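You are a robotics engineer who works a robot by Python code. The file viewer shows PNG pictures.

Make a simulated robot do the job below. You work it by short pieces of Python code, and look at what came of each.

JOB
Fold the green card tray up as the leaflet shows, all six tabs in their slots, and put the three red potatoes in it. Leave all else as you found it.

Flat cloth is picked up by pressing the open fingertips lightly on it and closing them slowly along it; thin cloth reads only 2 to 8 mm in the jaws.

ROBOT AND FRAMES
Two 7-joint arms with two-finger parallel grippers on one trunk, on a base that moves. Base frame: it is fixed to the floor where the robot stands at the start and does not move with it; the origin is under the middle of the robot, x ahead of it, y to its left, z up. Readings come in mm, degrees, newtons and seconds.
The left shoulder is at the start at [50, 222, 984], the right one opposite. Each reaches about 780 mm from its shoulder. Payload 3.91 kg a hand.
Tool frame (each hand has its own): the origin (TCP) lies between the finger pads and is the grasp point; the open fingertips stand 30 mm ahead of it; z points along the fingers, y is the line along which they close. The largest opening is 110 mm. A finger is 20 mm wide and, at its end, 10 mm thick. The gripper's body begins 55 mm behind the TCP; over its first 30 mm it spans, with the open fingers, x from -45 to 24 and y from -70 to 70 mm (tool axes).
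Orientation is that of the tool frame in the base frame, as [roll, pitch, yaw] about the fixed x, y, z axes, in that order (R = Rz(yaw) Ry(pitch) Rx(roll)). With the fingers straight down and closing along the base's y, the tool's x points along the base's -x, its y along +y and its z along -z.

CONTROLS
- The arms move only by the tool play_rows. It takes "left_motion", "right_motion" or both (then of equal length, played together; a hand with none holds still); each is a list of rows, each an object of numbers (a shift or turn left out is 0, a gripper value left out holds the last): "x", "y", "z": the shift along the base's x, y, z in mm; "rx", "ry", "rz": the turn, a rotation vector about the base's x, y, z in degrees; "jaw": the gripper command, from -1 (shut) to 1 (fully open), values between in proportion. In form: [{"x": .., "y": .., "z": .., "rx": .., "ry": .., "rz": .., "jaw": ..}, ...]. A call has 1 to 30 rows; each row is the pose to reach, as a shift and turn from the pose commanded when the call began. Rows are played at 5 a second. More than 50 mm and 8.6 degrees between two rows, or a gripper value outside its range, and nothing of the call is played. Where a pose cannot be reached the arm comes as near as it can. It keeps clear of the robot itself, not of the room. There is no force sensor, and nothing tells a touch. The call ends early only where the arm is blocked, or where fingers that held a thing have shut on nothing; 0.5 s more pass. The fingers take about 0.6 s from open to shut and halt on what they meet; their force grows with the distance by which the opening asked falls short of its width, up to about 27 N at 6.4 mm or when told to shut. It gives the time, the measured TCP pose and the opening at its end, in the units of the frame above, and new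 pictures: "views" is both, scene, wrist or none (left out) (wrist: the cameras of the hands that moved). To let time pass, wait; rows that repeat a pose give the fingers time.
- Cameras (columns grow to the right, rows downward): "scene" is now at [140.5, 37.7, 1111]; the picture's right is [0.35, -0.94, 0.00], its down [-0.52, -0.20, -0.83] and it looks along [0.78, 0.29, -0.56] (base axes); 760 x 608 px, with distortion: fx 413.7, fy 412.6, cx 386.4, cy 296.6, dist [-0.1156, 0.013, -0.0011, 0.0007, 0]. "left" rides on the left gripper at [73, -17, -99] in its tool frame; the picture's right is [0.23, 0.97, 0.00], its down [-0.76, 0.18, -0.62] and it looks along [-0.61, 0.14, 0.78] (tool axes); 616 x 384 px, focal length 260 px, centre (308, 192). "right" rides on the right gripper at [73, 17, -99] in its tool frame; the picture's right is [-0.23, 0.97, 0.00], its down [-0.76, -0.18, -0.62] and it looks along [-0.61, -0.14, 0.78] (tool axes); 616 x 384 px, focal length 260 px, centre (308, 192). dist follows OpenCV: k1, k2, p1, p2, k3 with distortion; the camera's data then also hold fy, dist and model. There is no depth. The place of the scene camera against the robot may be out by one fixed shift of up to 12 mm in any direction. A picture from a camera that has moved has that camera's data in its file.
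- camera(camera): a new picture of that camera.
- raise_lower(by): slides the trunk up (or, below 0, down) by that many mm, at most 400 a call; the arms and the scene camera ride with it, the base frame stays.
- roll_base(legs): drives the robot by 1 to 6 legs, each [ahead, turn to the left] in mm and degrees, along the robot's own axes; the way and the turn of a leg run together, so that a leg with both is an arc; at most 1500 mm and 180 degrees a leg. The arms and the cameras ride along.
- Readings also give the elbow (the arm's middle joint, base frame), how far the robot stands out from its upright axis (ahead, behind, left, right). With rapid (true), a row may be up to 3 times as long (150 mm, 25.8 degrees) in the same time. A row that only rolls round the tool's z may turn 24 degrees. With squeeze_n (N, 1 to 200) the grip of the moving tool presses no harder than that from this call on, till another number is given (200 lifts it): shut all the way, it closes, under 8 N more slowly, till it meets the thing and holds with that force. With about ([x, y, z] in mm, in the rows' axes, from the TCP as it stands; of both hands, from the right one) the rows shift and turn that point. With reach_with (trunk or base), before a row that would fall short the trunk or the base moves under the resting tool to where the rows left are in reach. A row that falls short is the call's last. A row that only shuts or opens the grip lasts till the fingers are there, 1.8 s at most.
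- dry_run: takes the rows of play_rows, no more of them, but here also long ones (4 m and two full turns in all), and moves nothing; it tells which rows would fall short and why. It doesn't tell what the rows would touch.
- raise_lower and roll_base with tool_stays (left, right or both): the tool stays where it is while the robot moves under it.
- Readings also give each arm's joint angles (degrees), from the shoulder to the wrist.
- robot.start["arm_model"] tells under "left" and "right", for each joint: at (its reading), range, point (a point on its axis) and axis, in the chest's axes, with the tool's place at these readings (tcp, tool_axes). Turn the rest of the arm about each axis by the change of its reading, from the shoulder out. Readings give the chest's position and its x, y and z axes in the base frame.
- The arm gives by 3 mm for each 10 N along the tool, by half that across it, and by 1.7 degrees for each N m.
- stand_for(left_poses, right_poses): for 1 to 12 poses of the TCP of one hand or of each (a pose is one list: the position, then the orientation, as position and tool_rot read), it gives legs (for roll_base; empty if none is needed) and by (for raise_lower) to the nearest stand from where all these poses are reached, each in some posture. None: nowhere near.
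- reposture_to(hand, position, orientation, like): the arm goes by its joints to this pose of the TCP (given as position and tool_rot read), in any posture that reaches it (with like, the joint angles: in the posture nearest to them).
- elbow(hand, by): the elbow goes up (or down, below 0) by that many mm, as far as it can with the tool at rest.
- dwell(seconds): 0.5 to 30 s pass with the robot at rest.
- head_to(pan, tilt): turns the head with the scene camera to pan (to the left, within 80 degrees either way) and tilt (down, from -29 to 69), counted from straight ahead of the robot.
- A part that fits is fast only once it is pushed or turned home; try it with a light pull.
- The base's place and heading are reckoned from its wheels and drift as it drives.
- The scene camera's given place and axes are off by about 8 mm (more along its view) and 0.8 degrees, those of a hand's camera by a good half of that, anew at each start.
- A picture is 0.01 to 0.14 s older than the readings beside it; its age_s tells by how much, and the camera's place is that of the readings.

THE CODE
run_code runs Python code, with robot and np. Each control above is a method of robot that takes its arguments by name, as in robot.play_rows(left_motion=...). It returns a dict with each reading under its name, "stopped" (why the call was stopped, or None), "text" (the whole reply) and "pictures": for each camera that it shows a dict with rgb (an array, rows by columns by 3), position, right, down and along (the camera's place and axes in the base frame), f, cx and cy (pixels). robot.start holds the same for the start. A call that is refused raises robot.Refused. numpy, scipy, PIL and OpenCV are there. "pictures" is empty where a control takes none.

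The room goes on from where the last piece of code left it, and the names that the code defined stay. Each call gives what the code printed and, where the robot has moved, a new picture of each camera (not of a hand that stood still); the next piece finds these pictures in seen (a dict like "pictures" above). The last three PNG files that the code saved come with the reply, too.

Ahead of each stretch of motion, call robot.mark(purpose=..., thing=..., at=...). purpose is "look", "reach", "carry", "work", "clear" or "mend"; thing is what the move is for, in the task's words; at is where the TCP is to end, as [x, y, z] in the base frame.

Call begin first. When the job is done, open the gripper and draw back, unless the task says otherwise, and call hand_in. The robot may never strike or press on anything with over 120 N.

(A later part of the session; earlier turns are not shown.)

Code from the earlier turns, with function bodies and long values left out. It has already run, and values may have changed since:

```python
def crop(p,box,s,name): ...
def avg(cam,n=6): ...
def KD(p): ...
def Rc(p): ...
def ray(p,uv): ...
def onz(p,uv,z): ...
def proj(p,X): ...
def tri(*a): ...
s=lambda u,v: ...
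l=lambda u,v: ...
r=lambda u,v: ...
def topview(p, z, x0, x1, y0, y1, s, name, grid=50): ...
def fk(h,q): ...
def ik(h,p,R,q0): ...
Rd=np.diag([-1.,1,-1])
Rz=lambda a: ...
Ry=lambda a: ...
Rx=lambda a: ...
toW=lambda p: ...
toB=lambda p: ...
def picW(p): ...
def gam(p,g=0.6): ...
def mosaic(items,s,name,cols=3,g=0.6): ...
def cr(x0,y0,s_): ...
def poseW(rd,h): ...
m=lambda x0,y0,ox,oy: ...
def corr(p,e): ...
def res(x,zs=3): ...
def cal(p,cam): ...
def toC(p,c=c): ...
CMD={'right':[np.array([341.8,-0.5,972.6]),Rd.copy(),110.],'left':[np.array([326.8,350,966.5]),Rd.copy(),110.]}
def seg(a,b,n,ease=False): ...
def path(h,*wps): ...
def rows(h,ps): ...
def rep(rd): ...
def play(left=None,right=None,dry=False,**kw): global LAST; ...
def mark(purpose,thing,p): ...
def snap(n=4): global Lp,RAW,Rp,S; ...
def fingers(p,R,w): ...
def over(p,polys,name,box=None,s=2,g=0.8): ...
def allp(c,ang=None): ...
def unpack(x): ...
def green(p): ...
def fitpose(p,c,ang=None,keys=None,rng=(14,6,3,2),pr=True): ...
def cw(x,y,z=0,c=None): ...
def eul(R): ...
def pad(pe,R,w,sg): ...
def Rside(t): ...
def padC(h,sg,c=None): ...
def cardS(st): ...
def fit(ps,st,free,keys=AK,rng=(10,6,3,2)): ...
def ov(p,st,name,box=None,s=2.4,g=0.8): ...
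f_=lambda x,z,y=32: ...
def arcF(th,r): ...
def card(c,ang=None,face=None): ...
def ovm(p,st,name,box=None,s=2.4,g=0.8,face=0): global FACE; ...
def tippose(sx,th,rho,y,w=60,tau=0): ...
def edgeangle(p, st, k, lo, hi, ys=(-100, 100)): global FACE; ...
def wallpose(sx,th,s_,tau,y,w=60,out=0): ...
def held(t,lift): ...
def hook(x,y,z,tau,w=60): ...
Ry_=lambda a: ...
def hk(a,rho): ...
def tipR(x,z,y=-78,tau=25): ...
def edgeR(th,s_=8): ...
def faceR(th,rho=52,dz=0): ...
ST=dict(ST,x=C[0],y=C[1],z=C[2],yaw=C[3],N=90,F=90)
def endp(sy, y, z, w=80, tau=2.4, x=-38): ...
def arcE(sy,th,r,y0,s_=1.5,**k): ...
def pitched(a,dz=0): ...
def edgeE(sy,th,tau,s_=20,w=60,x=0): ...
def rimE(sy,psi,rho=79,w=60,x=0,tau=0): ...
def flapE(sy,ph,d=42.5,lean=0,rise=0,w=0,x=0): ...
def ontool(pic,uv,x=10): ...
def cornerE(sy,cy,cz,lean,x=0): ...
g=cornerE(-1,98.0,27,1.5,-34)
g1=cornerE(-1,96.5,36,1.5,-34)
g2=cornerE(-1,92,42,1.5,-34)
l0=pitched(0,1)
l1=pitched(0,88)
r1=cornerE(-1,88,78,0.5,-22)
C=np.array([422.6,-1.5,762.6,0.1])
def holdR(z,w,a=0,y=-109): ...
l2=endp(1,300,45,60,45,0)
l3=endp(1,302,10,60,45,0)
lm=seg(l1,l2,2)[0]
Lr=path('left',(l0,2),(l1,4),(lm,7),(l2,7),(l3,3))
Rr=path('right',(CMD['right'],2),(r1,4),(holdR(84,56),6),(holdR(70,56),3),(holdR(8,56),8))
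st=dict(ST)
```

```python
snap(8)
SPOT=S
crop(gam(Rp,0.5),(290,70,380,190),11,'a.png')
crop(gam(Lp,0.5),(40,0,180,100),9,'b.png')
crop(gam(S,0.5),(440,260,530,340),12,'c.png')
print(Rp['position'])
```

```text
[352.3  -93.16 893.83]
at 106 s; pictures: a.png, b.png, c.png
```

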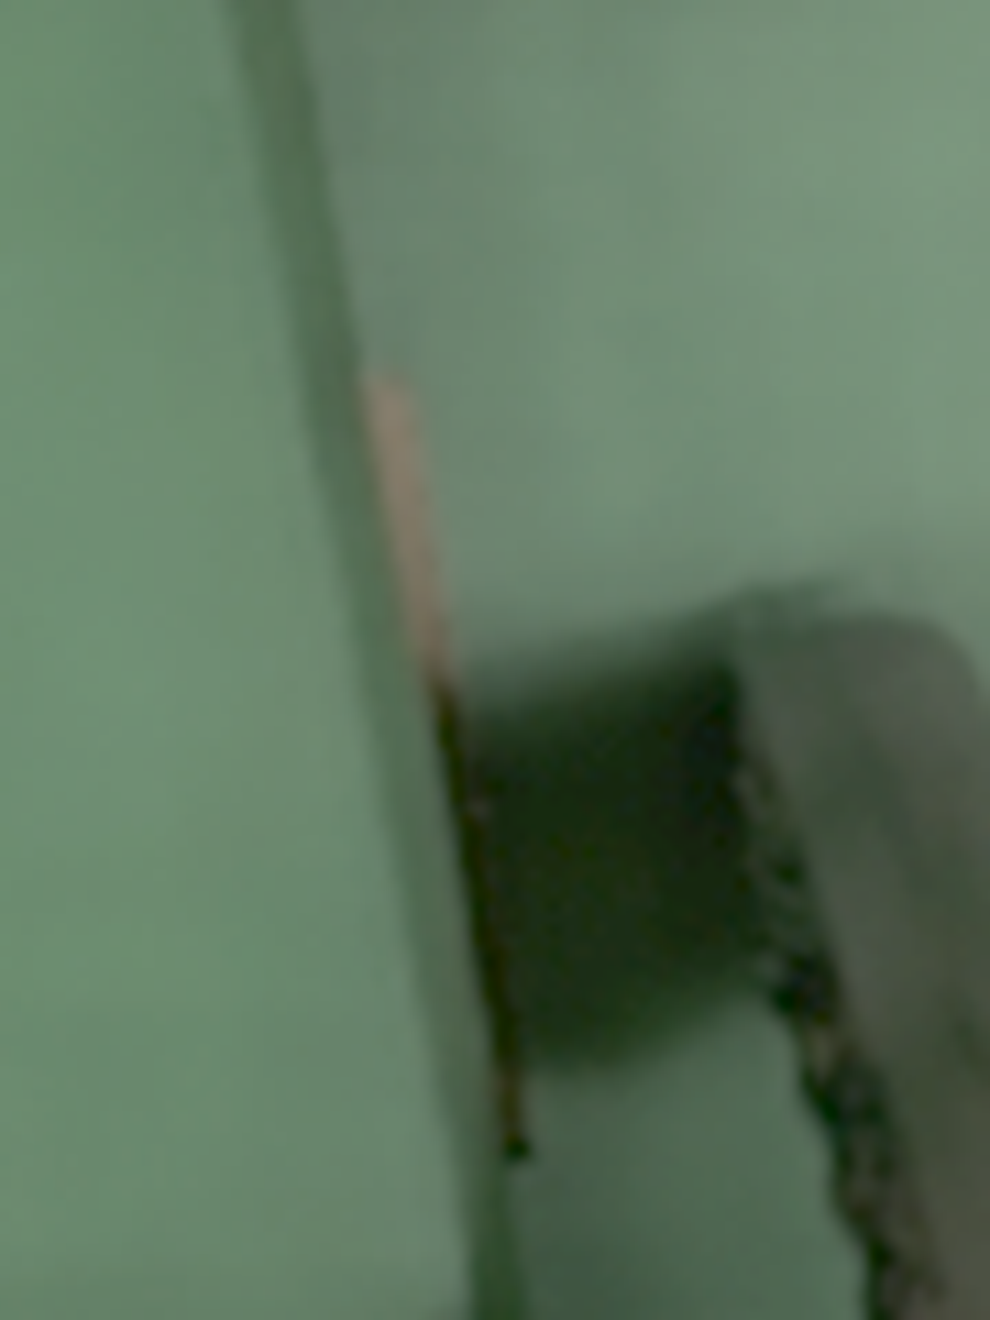

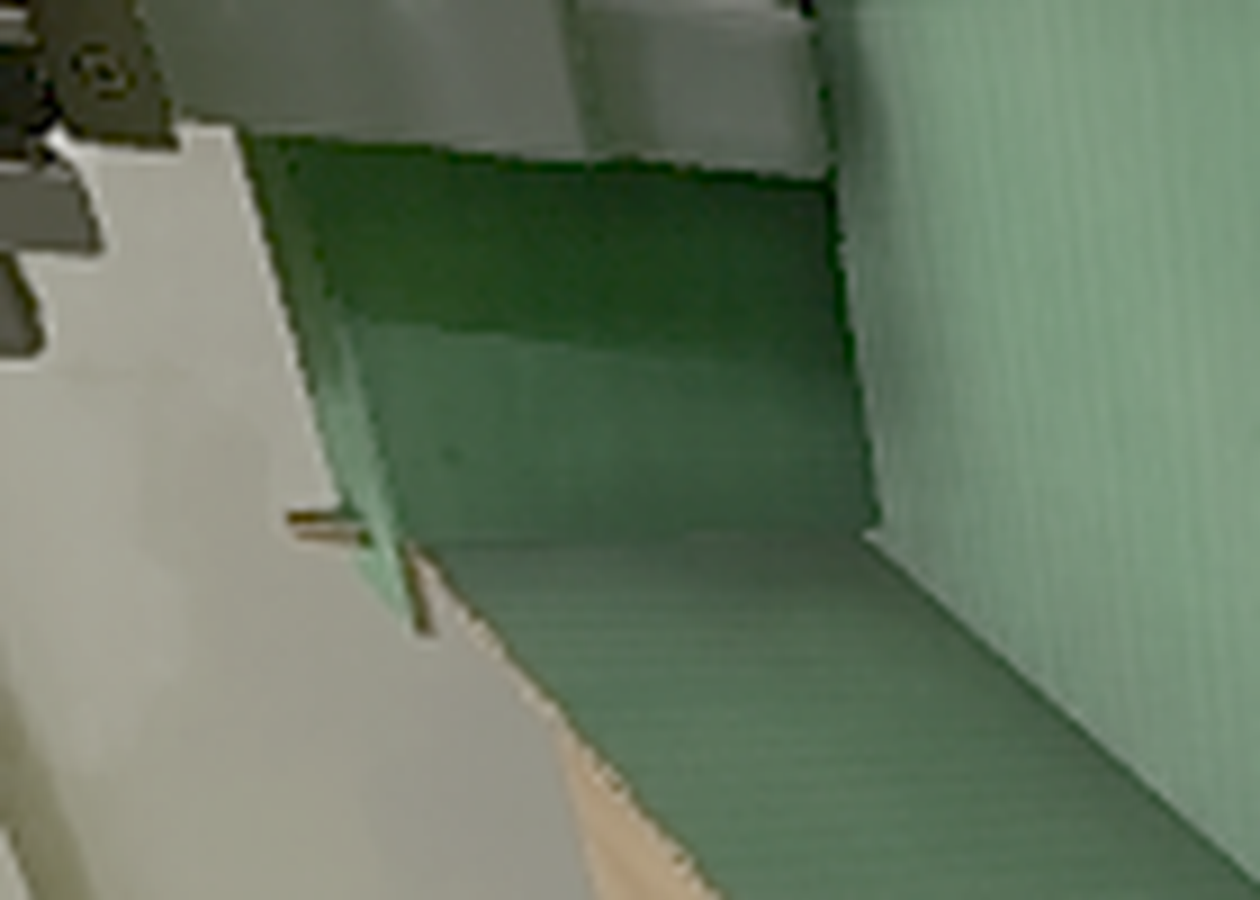

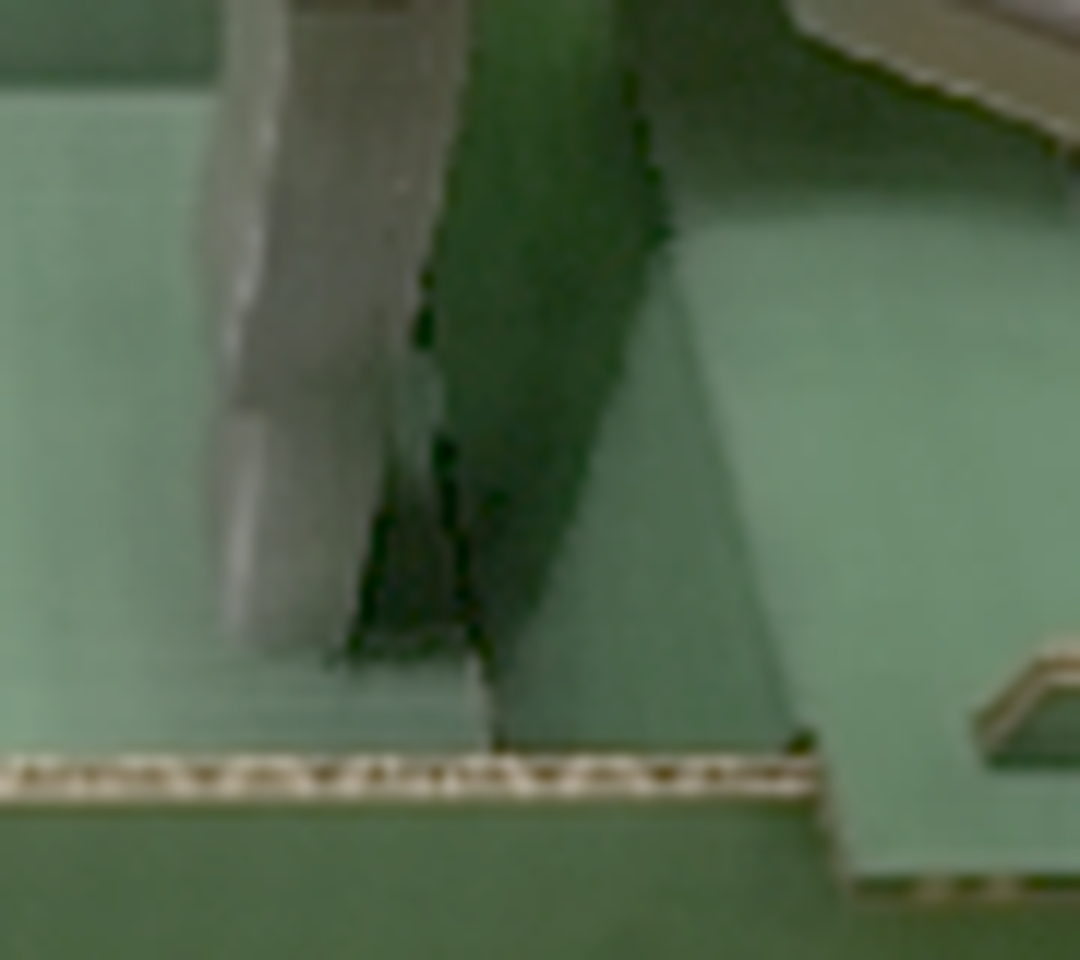

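```python
C=np.array([424.0,-2.2,762.6,0.1])
g=holdR(1.5,44); g2=holdR(1.0,0)
mark('reach','finished right end of the tray',g[0])
play(right=path('right',(g,2),(g2,1))+[g2]*3,squeeze_n=11)
snap(2)
st.update(x=C[0],y=C[1],yaw=C[3])
ovm(S,st,'a.png',(80,190,580,400),3,face=1)
crop(gam(Rp,0.7),(120,0,480,260),3.5,'b.png')
ovm(Lp,st,'c.png',face=1)
```

```text
left [422.37 301.27 812.7 ] err [ 0.29  0.77 -2.33] rot [-0.  0. -0.] w 60.2 [ 84.  76. -89.  94. 133. -74.   9.]
right [ 423.69 -111.28  793.7 ] err [-0.5  -0.08  0.1 ] rot [-0.2 -0.1 -0. ] w 32.4 [  97.   34.  -98.  105.  -86.   84. -110.]
t 107.7 stopped None chest [  1.22   0.38 983.4 ]
at 108 s; pictures: scene, right, a.png, b.png, c.png
```

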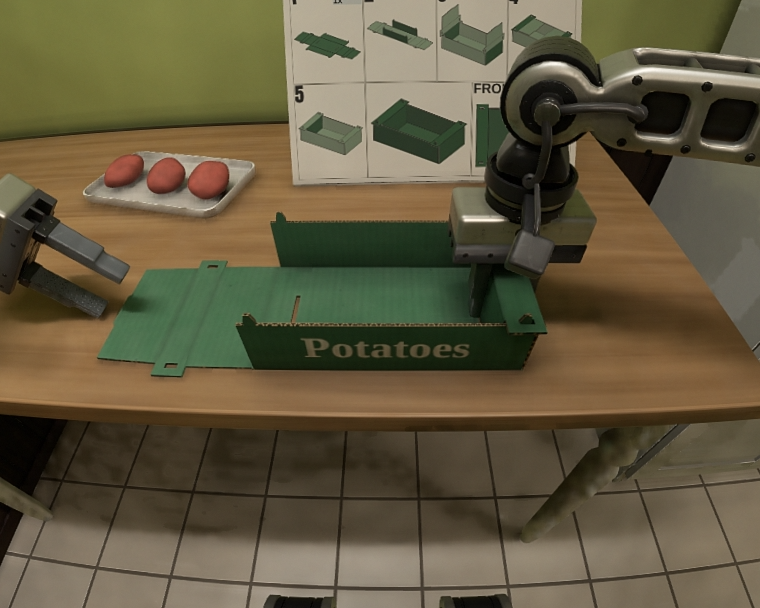

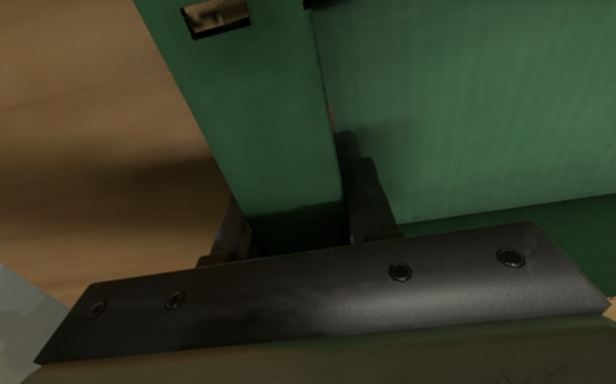

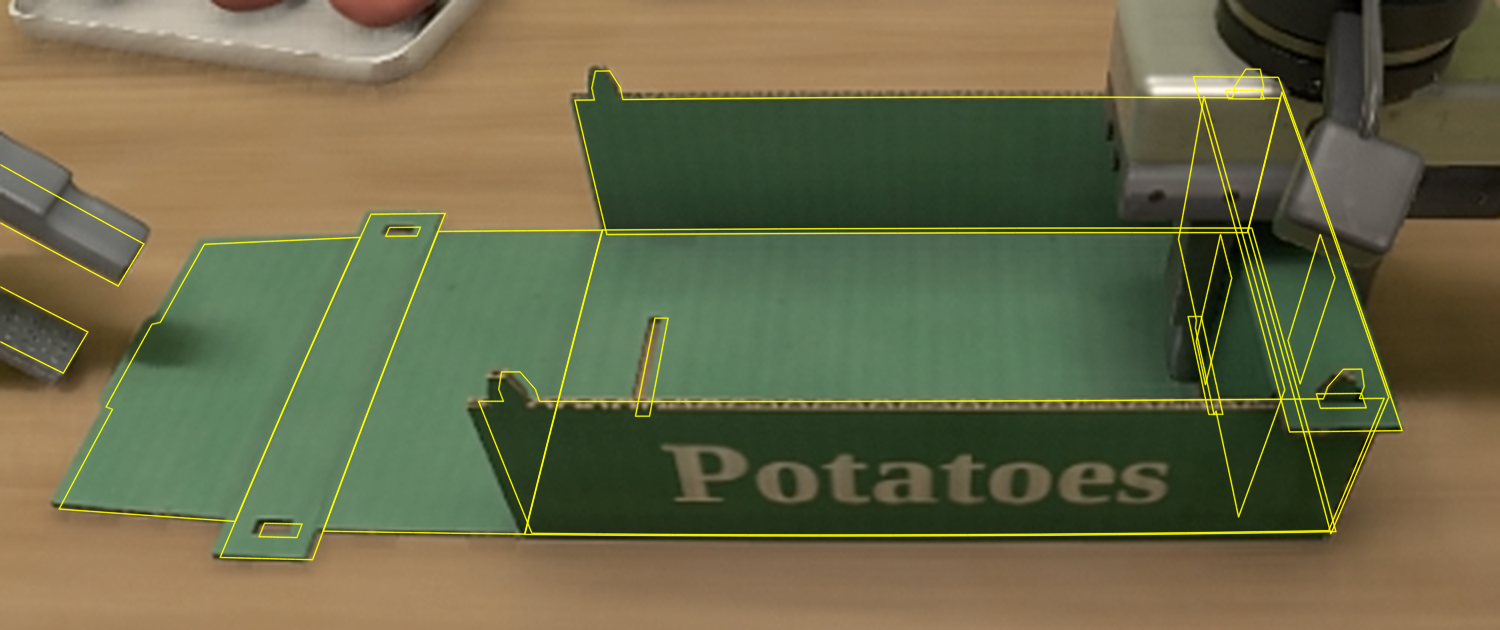

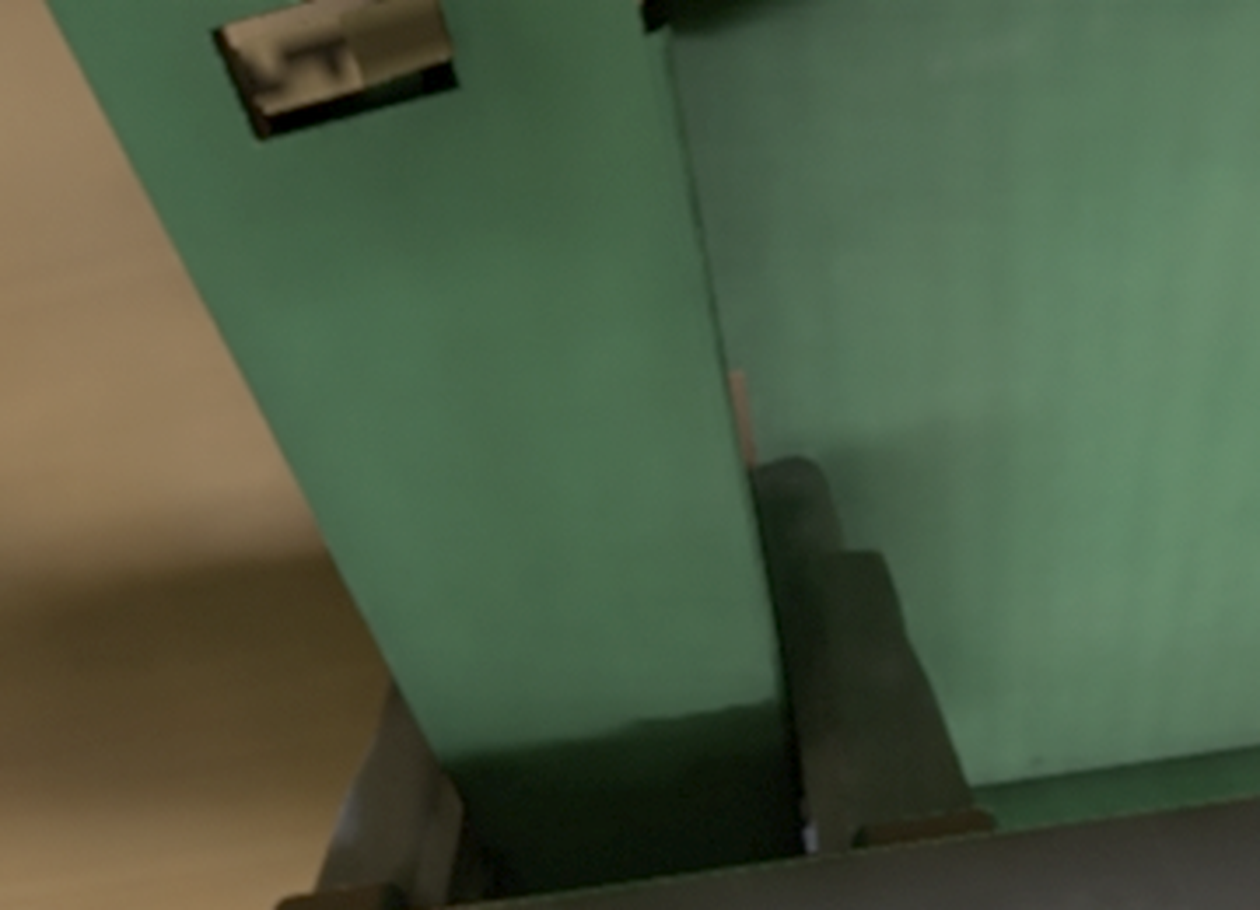

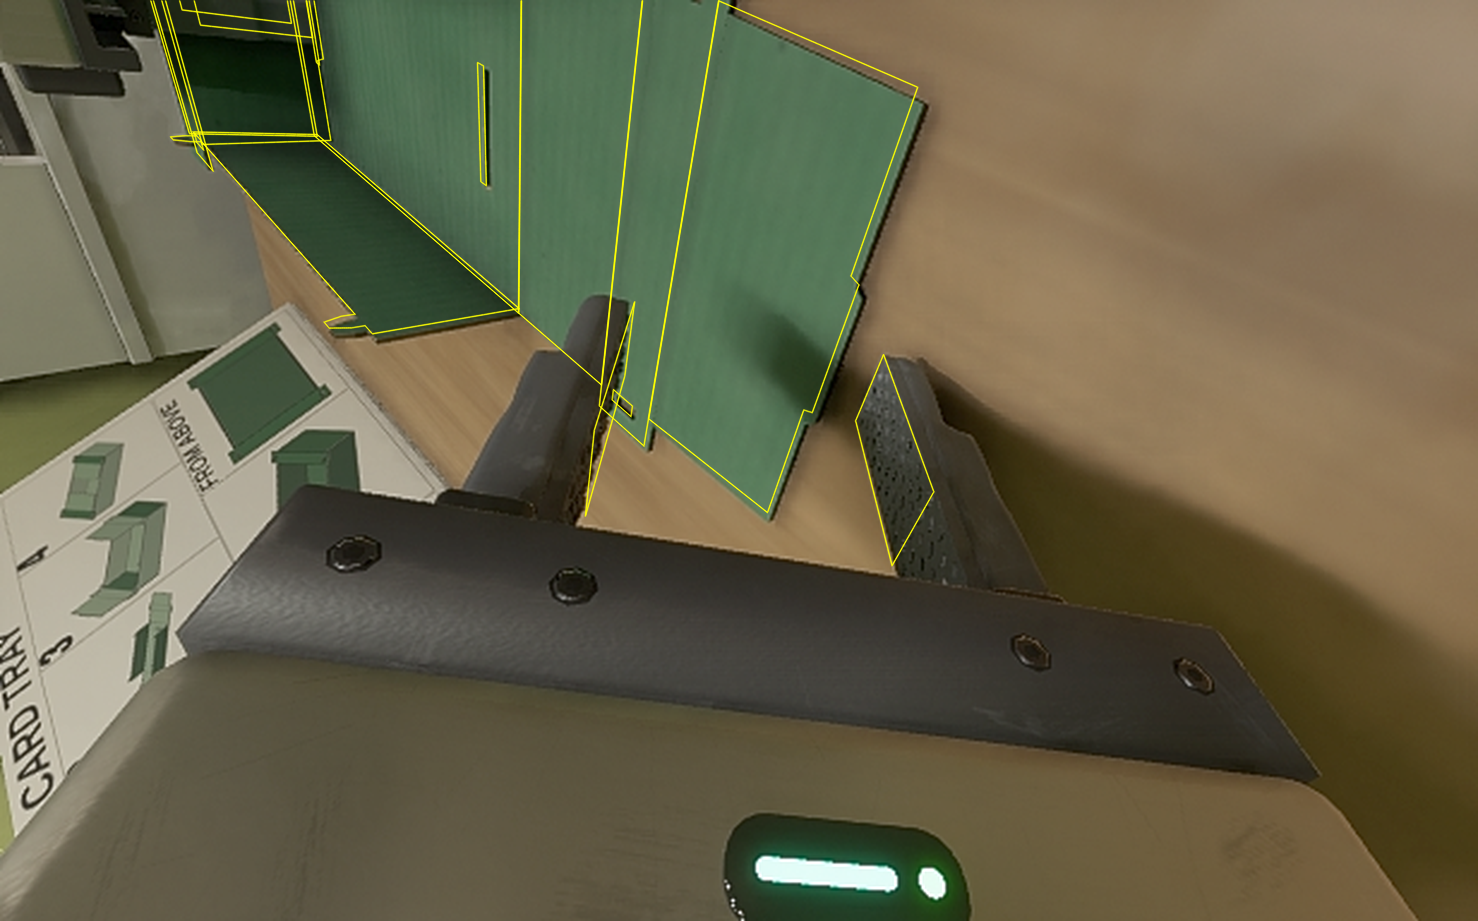

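```python
Ch=C.copy()
def holdR(z,w,a=0,y=-109): return [cw(*(np.array([0,-125.5,-2.5])+Rx(a)@np.array([0,y+125.5,z+30+2.5])),c=Ch),Rz(Ch[3])@Rx(a)@Rd,w]
C=np.array([424.0,-0.3,762.6,0.0])
g=holdR(1.0,0,5.5)
mark('work','tray, tipped to free its left end',g[0])
play(right=path('right',(g,4)))
snap(2)
st.update(x=C[0],y=C[1],yaw=C[3]); s2=dict(st); s2.update(rx=5.5,z=762.6+125.5*np.sin(np.radians(5.5)),y=C[1]-0.8)
ovm(S,s2,'a.png',(60,190,580,400),3,face=1)
ovm(Lp,s2,'c.png',face=1)
```

```text
left [422.33 301.18 812.7 ] err [ 0.26  0.68 -2.33] rot [-0.  0. -0.] w 60.2 [ 84.  76. -89.  94. 133. -74.   9.]
right [ 423.73 -114.42  796.7 ] err [-0.46  0.06  1.67] rot [-0.1 -0.1 -0.1] w 32.7 [  95.   38.  -96.  106.  -85.   81. -112.]
t 108.8 stopped None chest [  1.15   0.19 983.4 ]
at 109 s; pictures: scene, right, a.png, c.png
```

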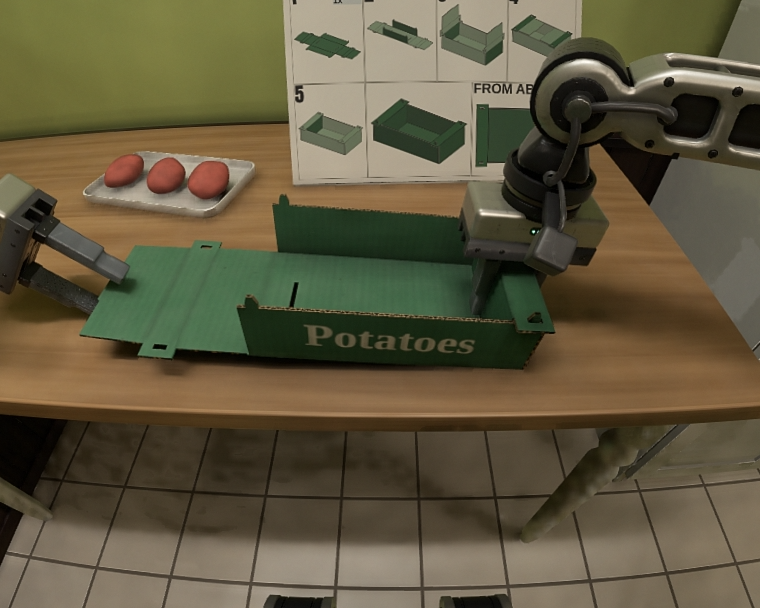

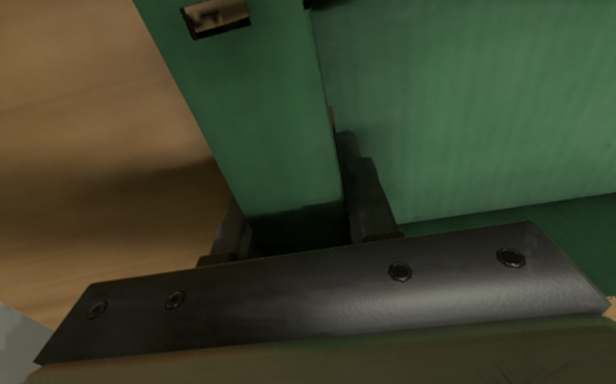

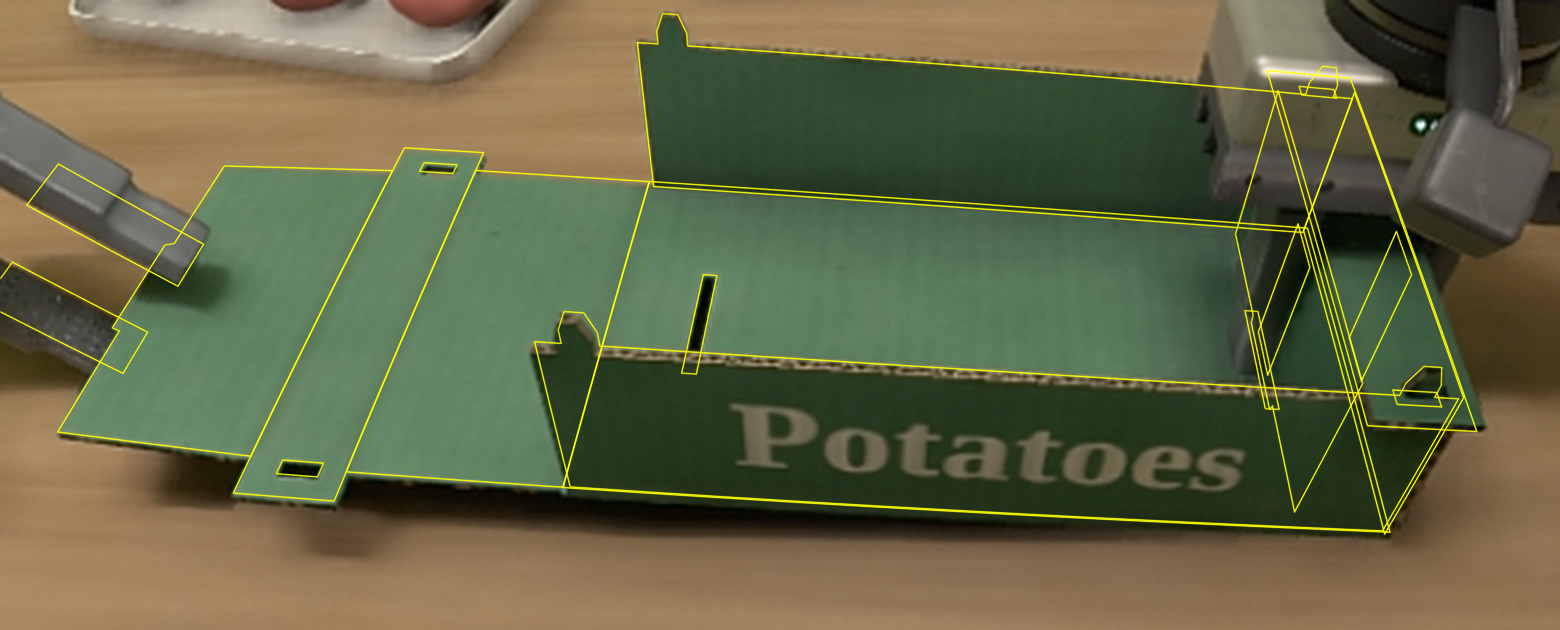

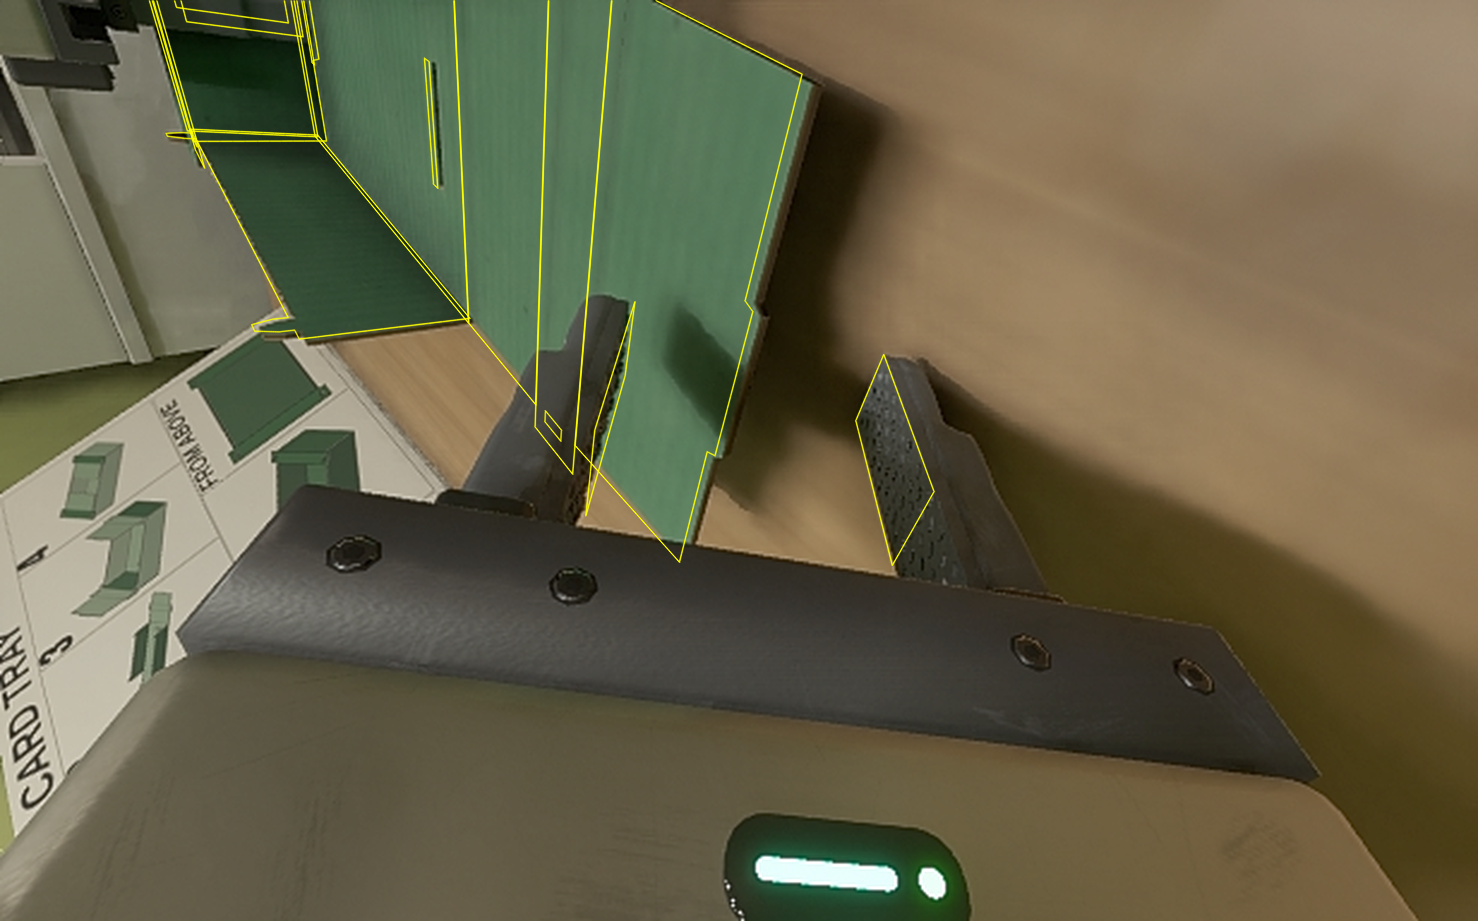

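```python
e0=edgeE(1,9.6,45); e1=edgeE(1,12,45); e2=edgeE(1,19,44)
Lr=path('left',(e0,4),(e1,4),(e2,2))
Rr=[CMD['right']]*3+path('right',(holdR(1,0,0.5),4),(holdR(-6,0,0),3))
mark('work','left end of the tray',e2[0])
play(left=Lr,right=Rr)
snap(2)
s2=dict(st); s2.update(L1=19)
ovm(S,s2,'a.png',(60,160,580,400),3,face=1)
ovm(Lp,s2,'c.png',face=1)
```

```text
left [424.01 262.77 839.7 ] err [ 0.01  0.1  -1.15] rot [-0.1 -0.2  0.2] w 60.8 [ 86.  73. -87.  99. 130. -72.  19.]
right [ 423.76 -111.64  792.7 ] err [-0.43 -0.44  6.1 ] rot [ 0.4 -0.4 -0.2] w 32.4 [  97.   34.  -99.  105.  -86.   83. -110.]
t 111.2 stopped None chest [  0.09  -0.04 985.9 ]
at 111 s; pictures: scene, right, left, a.png, c.png
```

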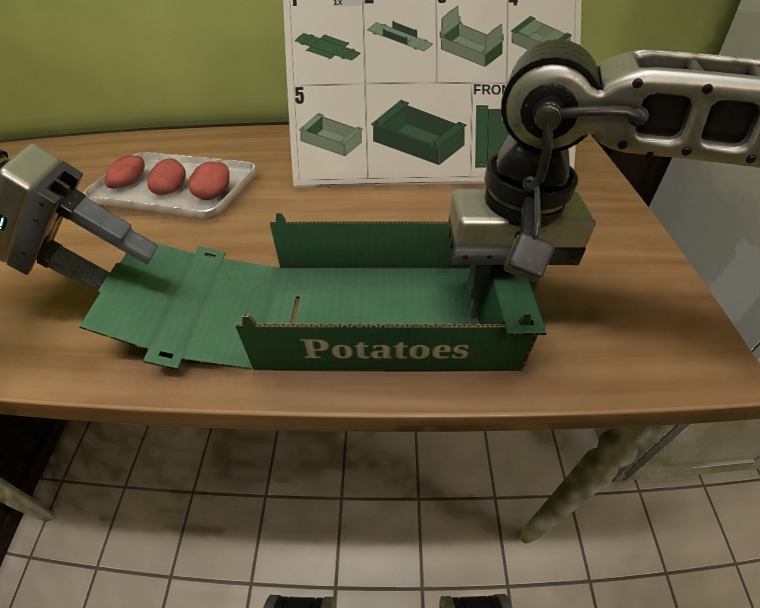

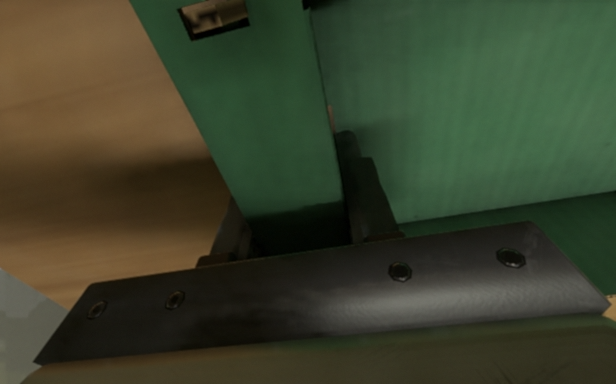

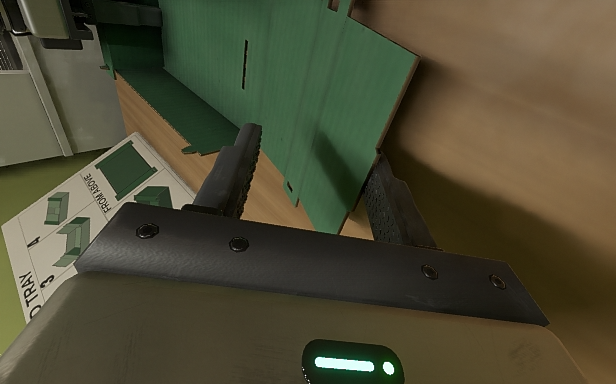

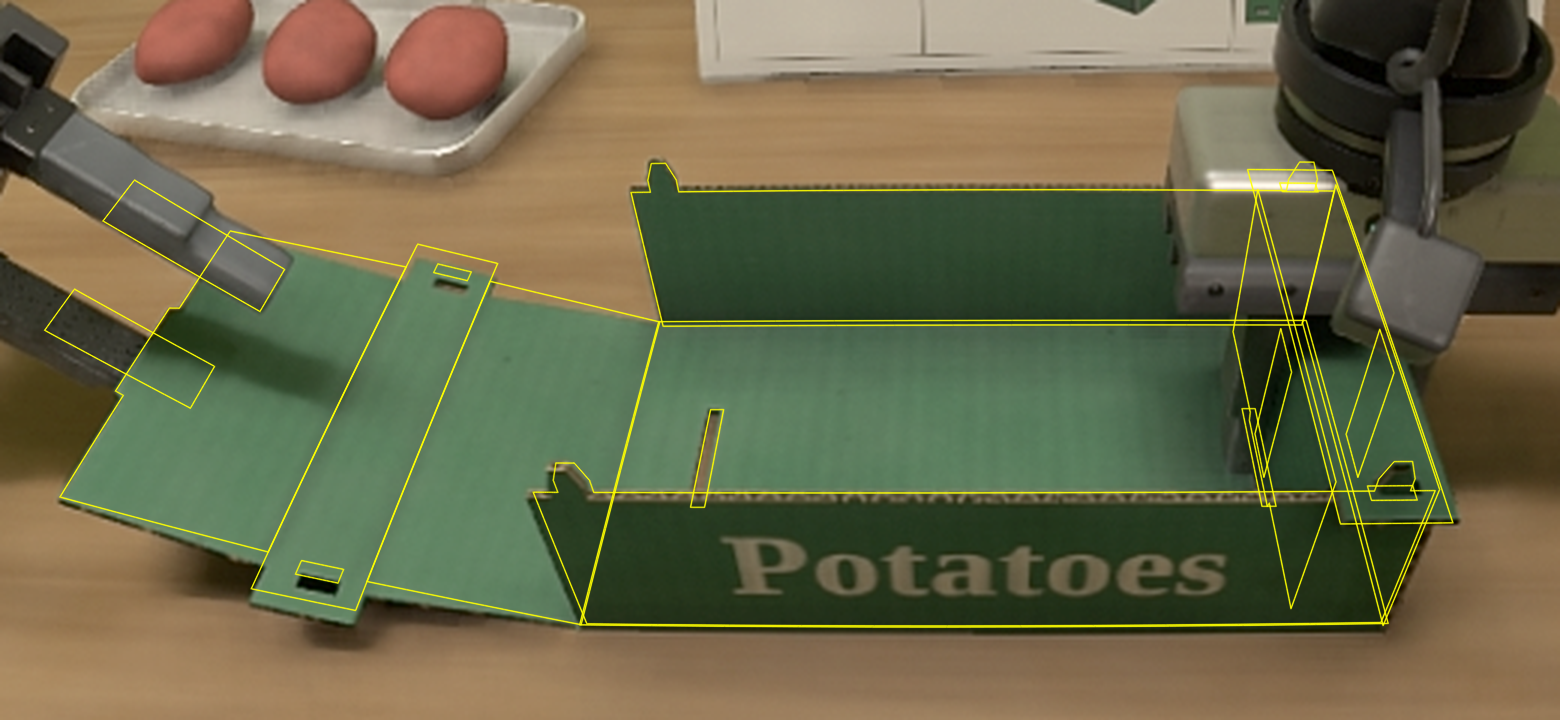

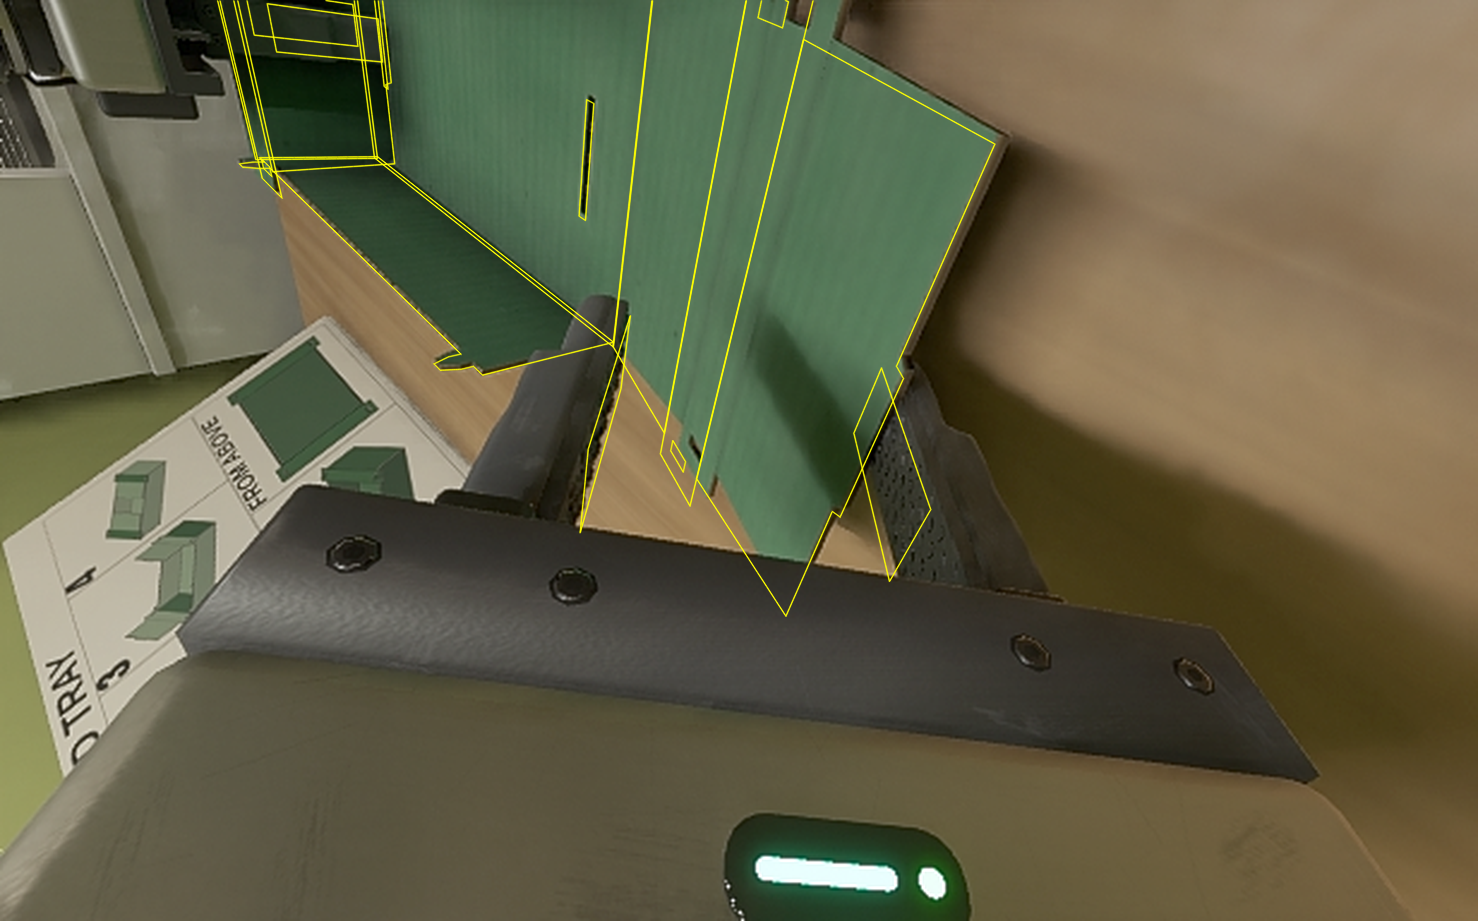

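```python
wp=[edgeE(1,t,ta) for t,ta in [(28,41),(38,35),(48,27),(58,19),(68,11),(77,3),(84,0)]]
wp2=[rimE(1,*a) for a in [(-4,77.5,60),(9,78,56),(22,78.5,50),(34,79,45),(44,79.3,42),(52,79.6,38)]]
Lr=path('left',*[(w,2) for w in wp],(wp2[0],1),*[(w,2) for w in wp2[1:]])
play(left=Lr,dry=True)
mark('work','left end of the tray',Lr[-1][0])
play(left=Lr)
snap(4)
s2=dict(st); s2.update(L1=90,L2=48,L3=8)
ovm(S,s2,'a.png',(160,100,580,400),3.5,face=1)
crop(gam(Lp,0.7),(0,0,616,384),2.4,'c.png')
crop(gam(S,0.7),(215,270,325,380),9,'b.png')
```

```text
every row is in reach
left [422.36  43.47 906.8 ] err [-1.64  0.73  0.71] rot [ 0.  -0.3 -0. ] w 37.0 [109.  21. -93.  94. 108. -92.  73.]
right [ 423.87 -111.36  792.5 ] err [-0.32 -0.16  5.9 ] rot [ 0.3 -0.4 -0.1] w 32.5 [  97.   34.  -99.  105.  -86.   83. -110.]
t 116.8 stopped None chest [ -0.15   0.71 983.8 ]
at 117 s; pictures: scene, left, a.png, c.png, b.png
```

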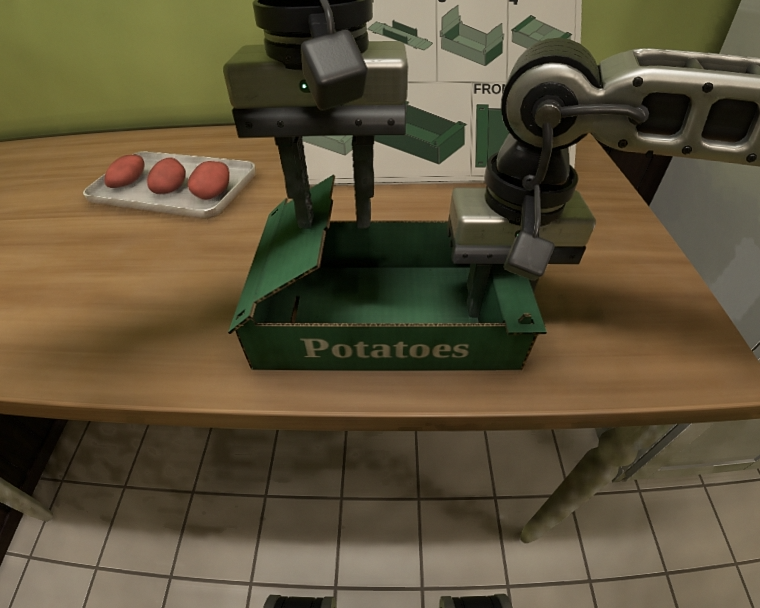

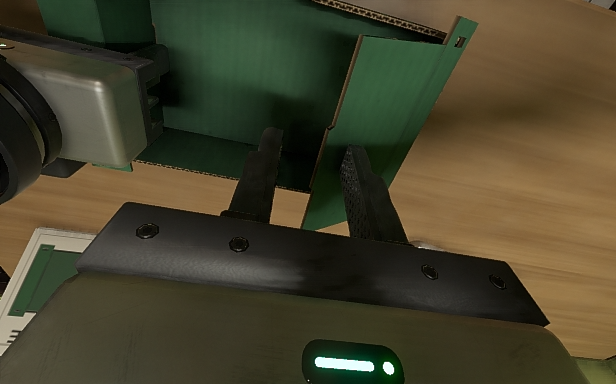

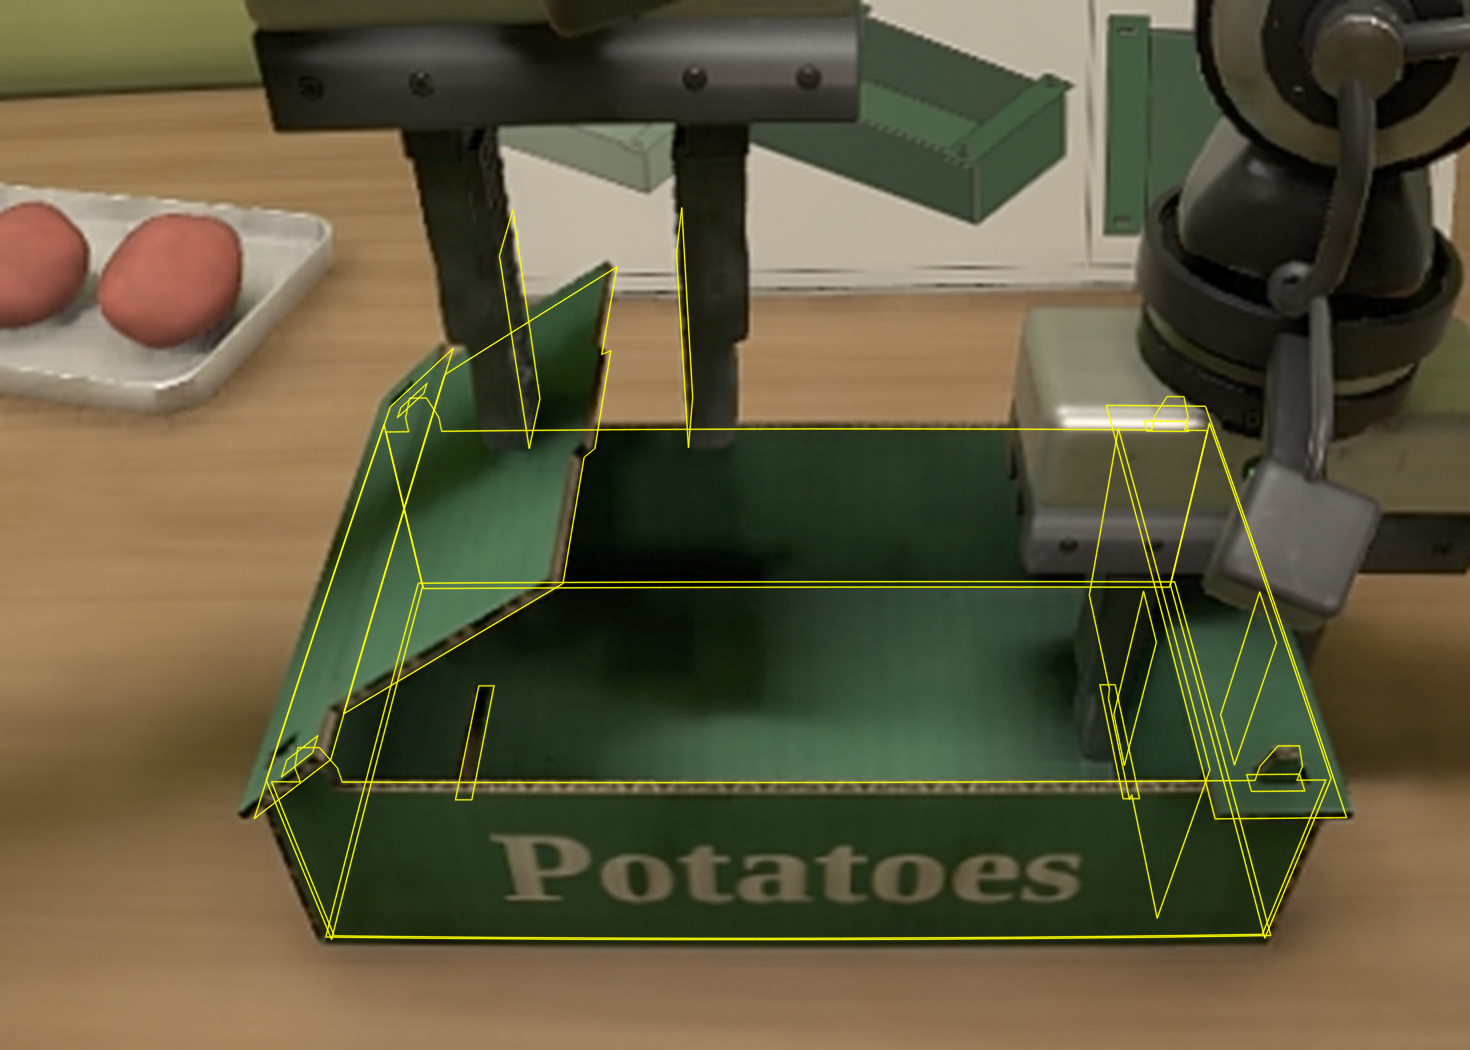

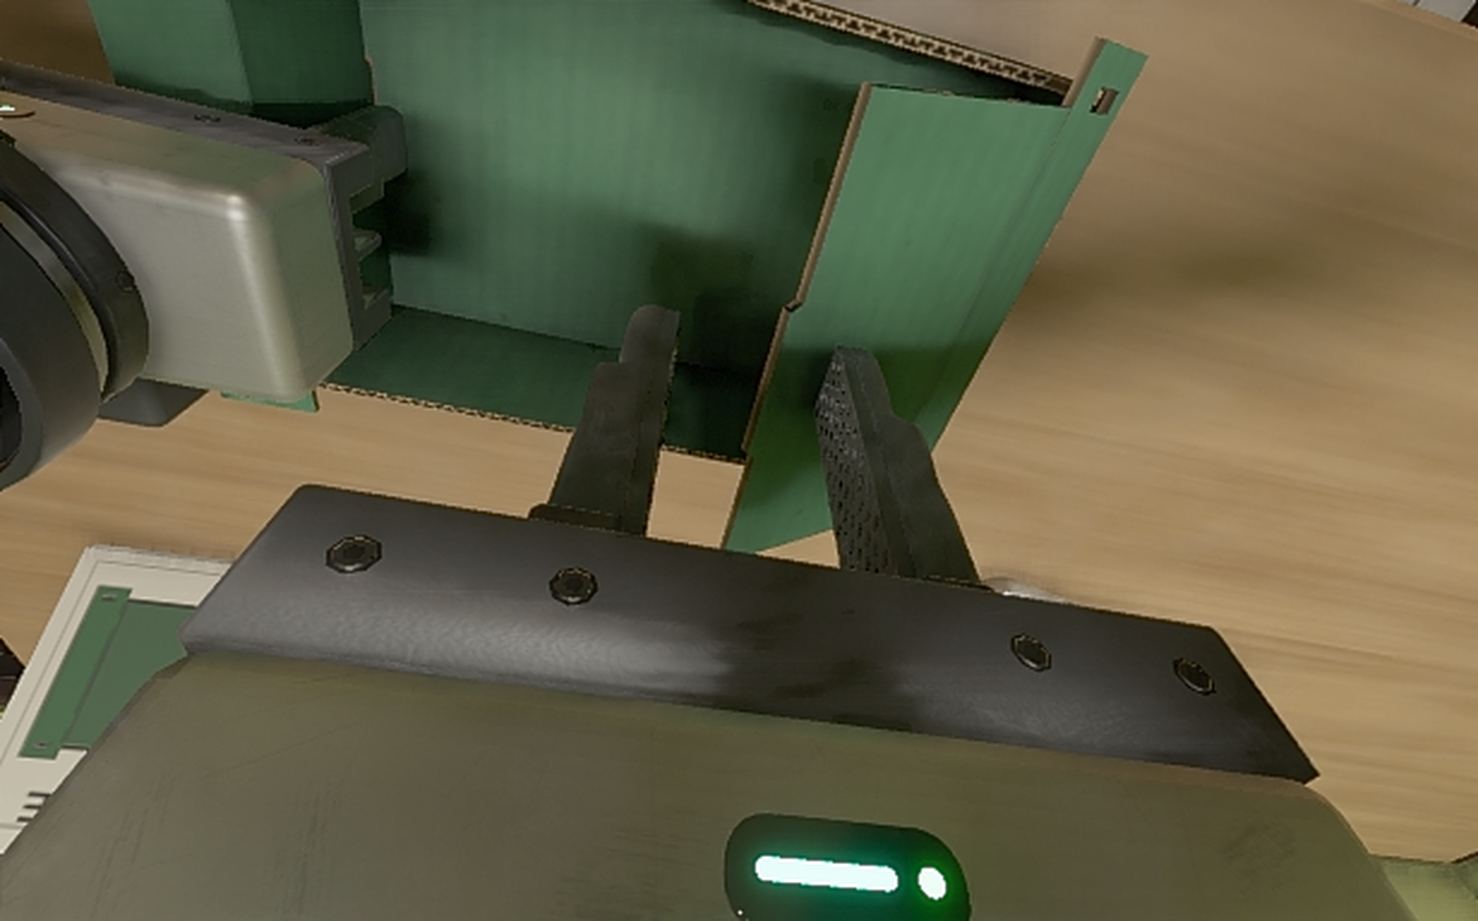

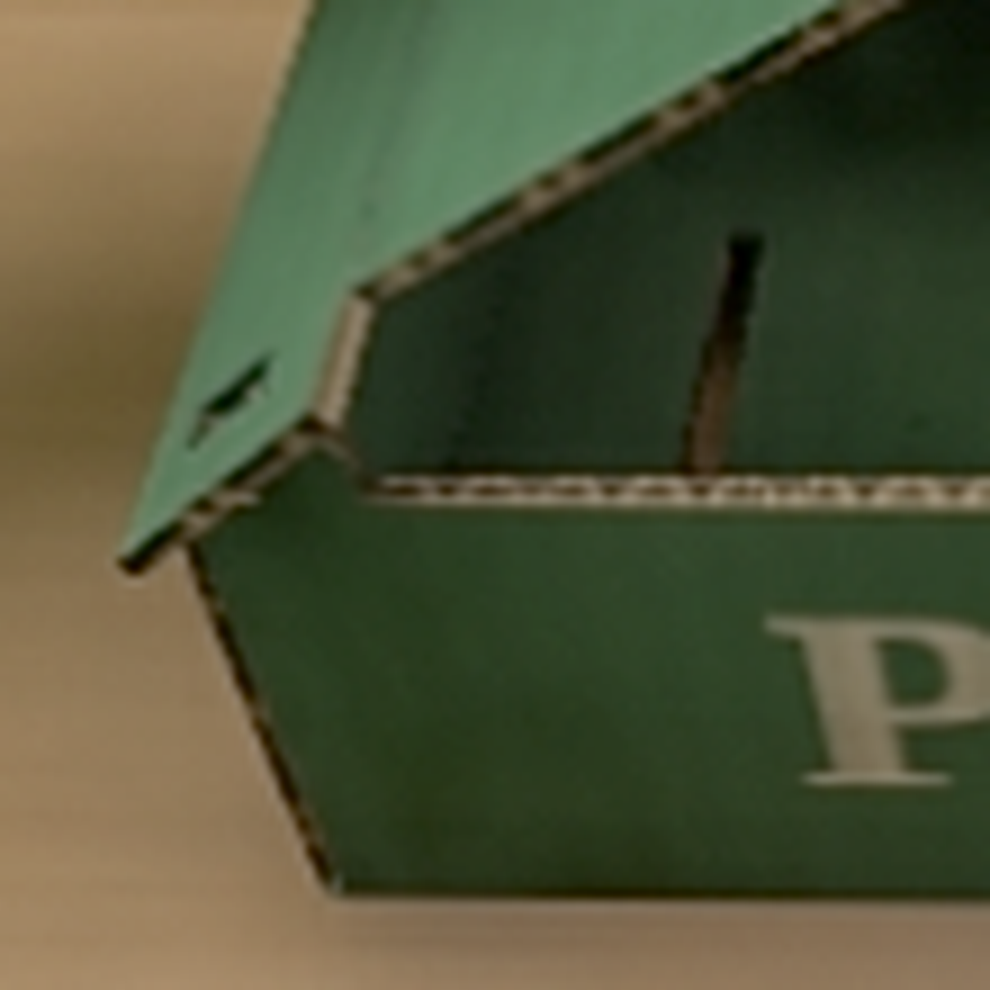

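```python
C=np.array([423.6,0.3,762.6,0.0]); st.update(x=C[0],y=C[1],yaw=C[3])
wp2=[rimE(1,*a) for a in [(59,80,35),(65,80.3,32),(71,80.6,28)]]
Lr=path('left',*[(w,2) for w in wp2])
mark('work','left rim of the tray',Lr[-1][0])
play(left=Lr)
snap(4)
crop(gam(Lp,0.7),(0,0,616,384),2.4,'c.png')
crop(gam(S,0.7),(215,190,395,380),6,'b.png')
```

```text
left [423.02  34.82 884.4 ] err [-0.58  0.32  0.88] rot [ 0.2 -0.1 -0.1] w 29.6 [107.  20. -94.  94. 106. -90.  74.]
right [ 423.97 -111.39  792.5 ] err [-0.22 -0.19  5.9 ] rot [ 0.3 -0.4 -0.1] w 32.5 [  97.   34.  -99.  105.  -86.   83. -110.]
t 118.3 stopped None chest [ -0.15   0.71 983.8 ]
at 118 s; pictures: scene, left, c.png, b.png
```

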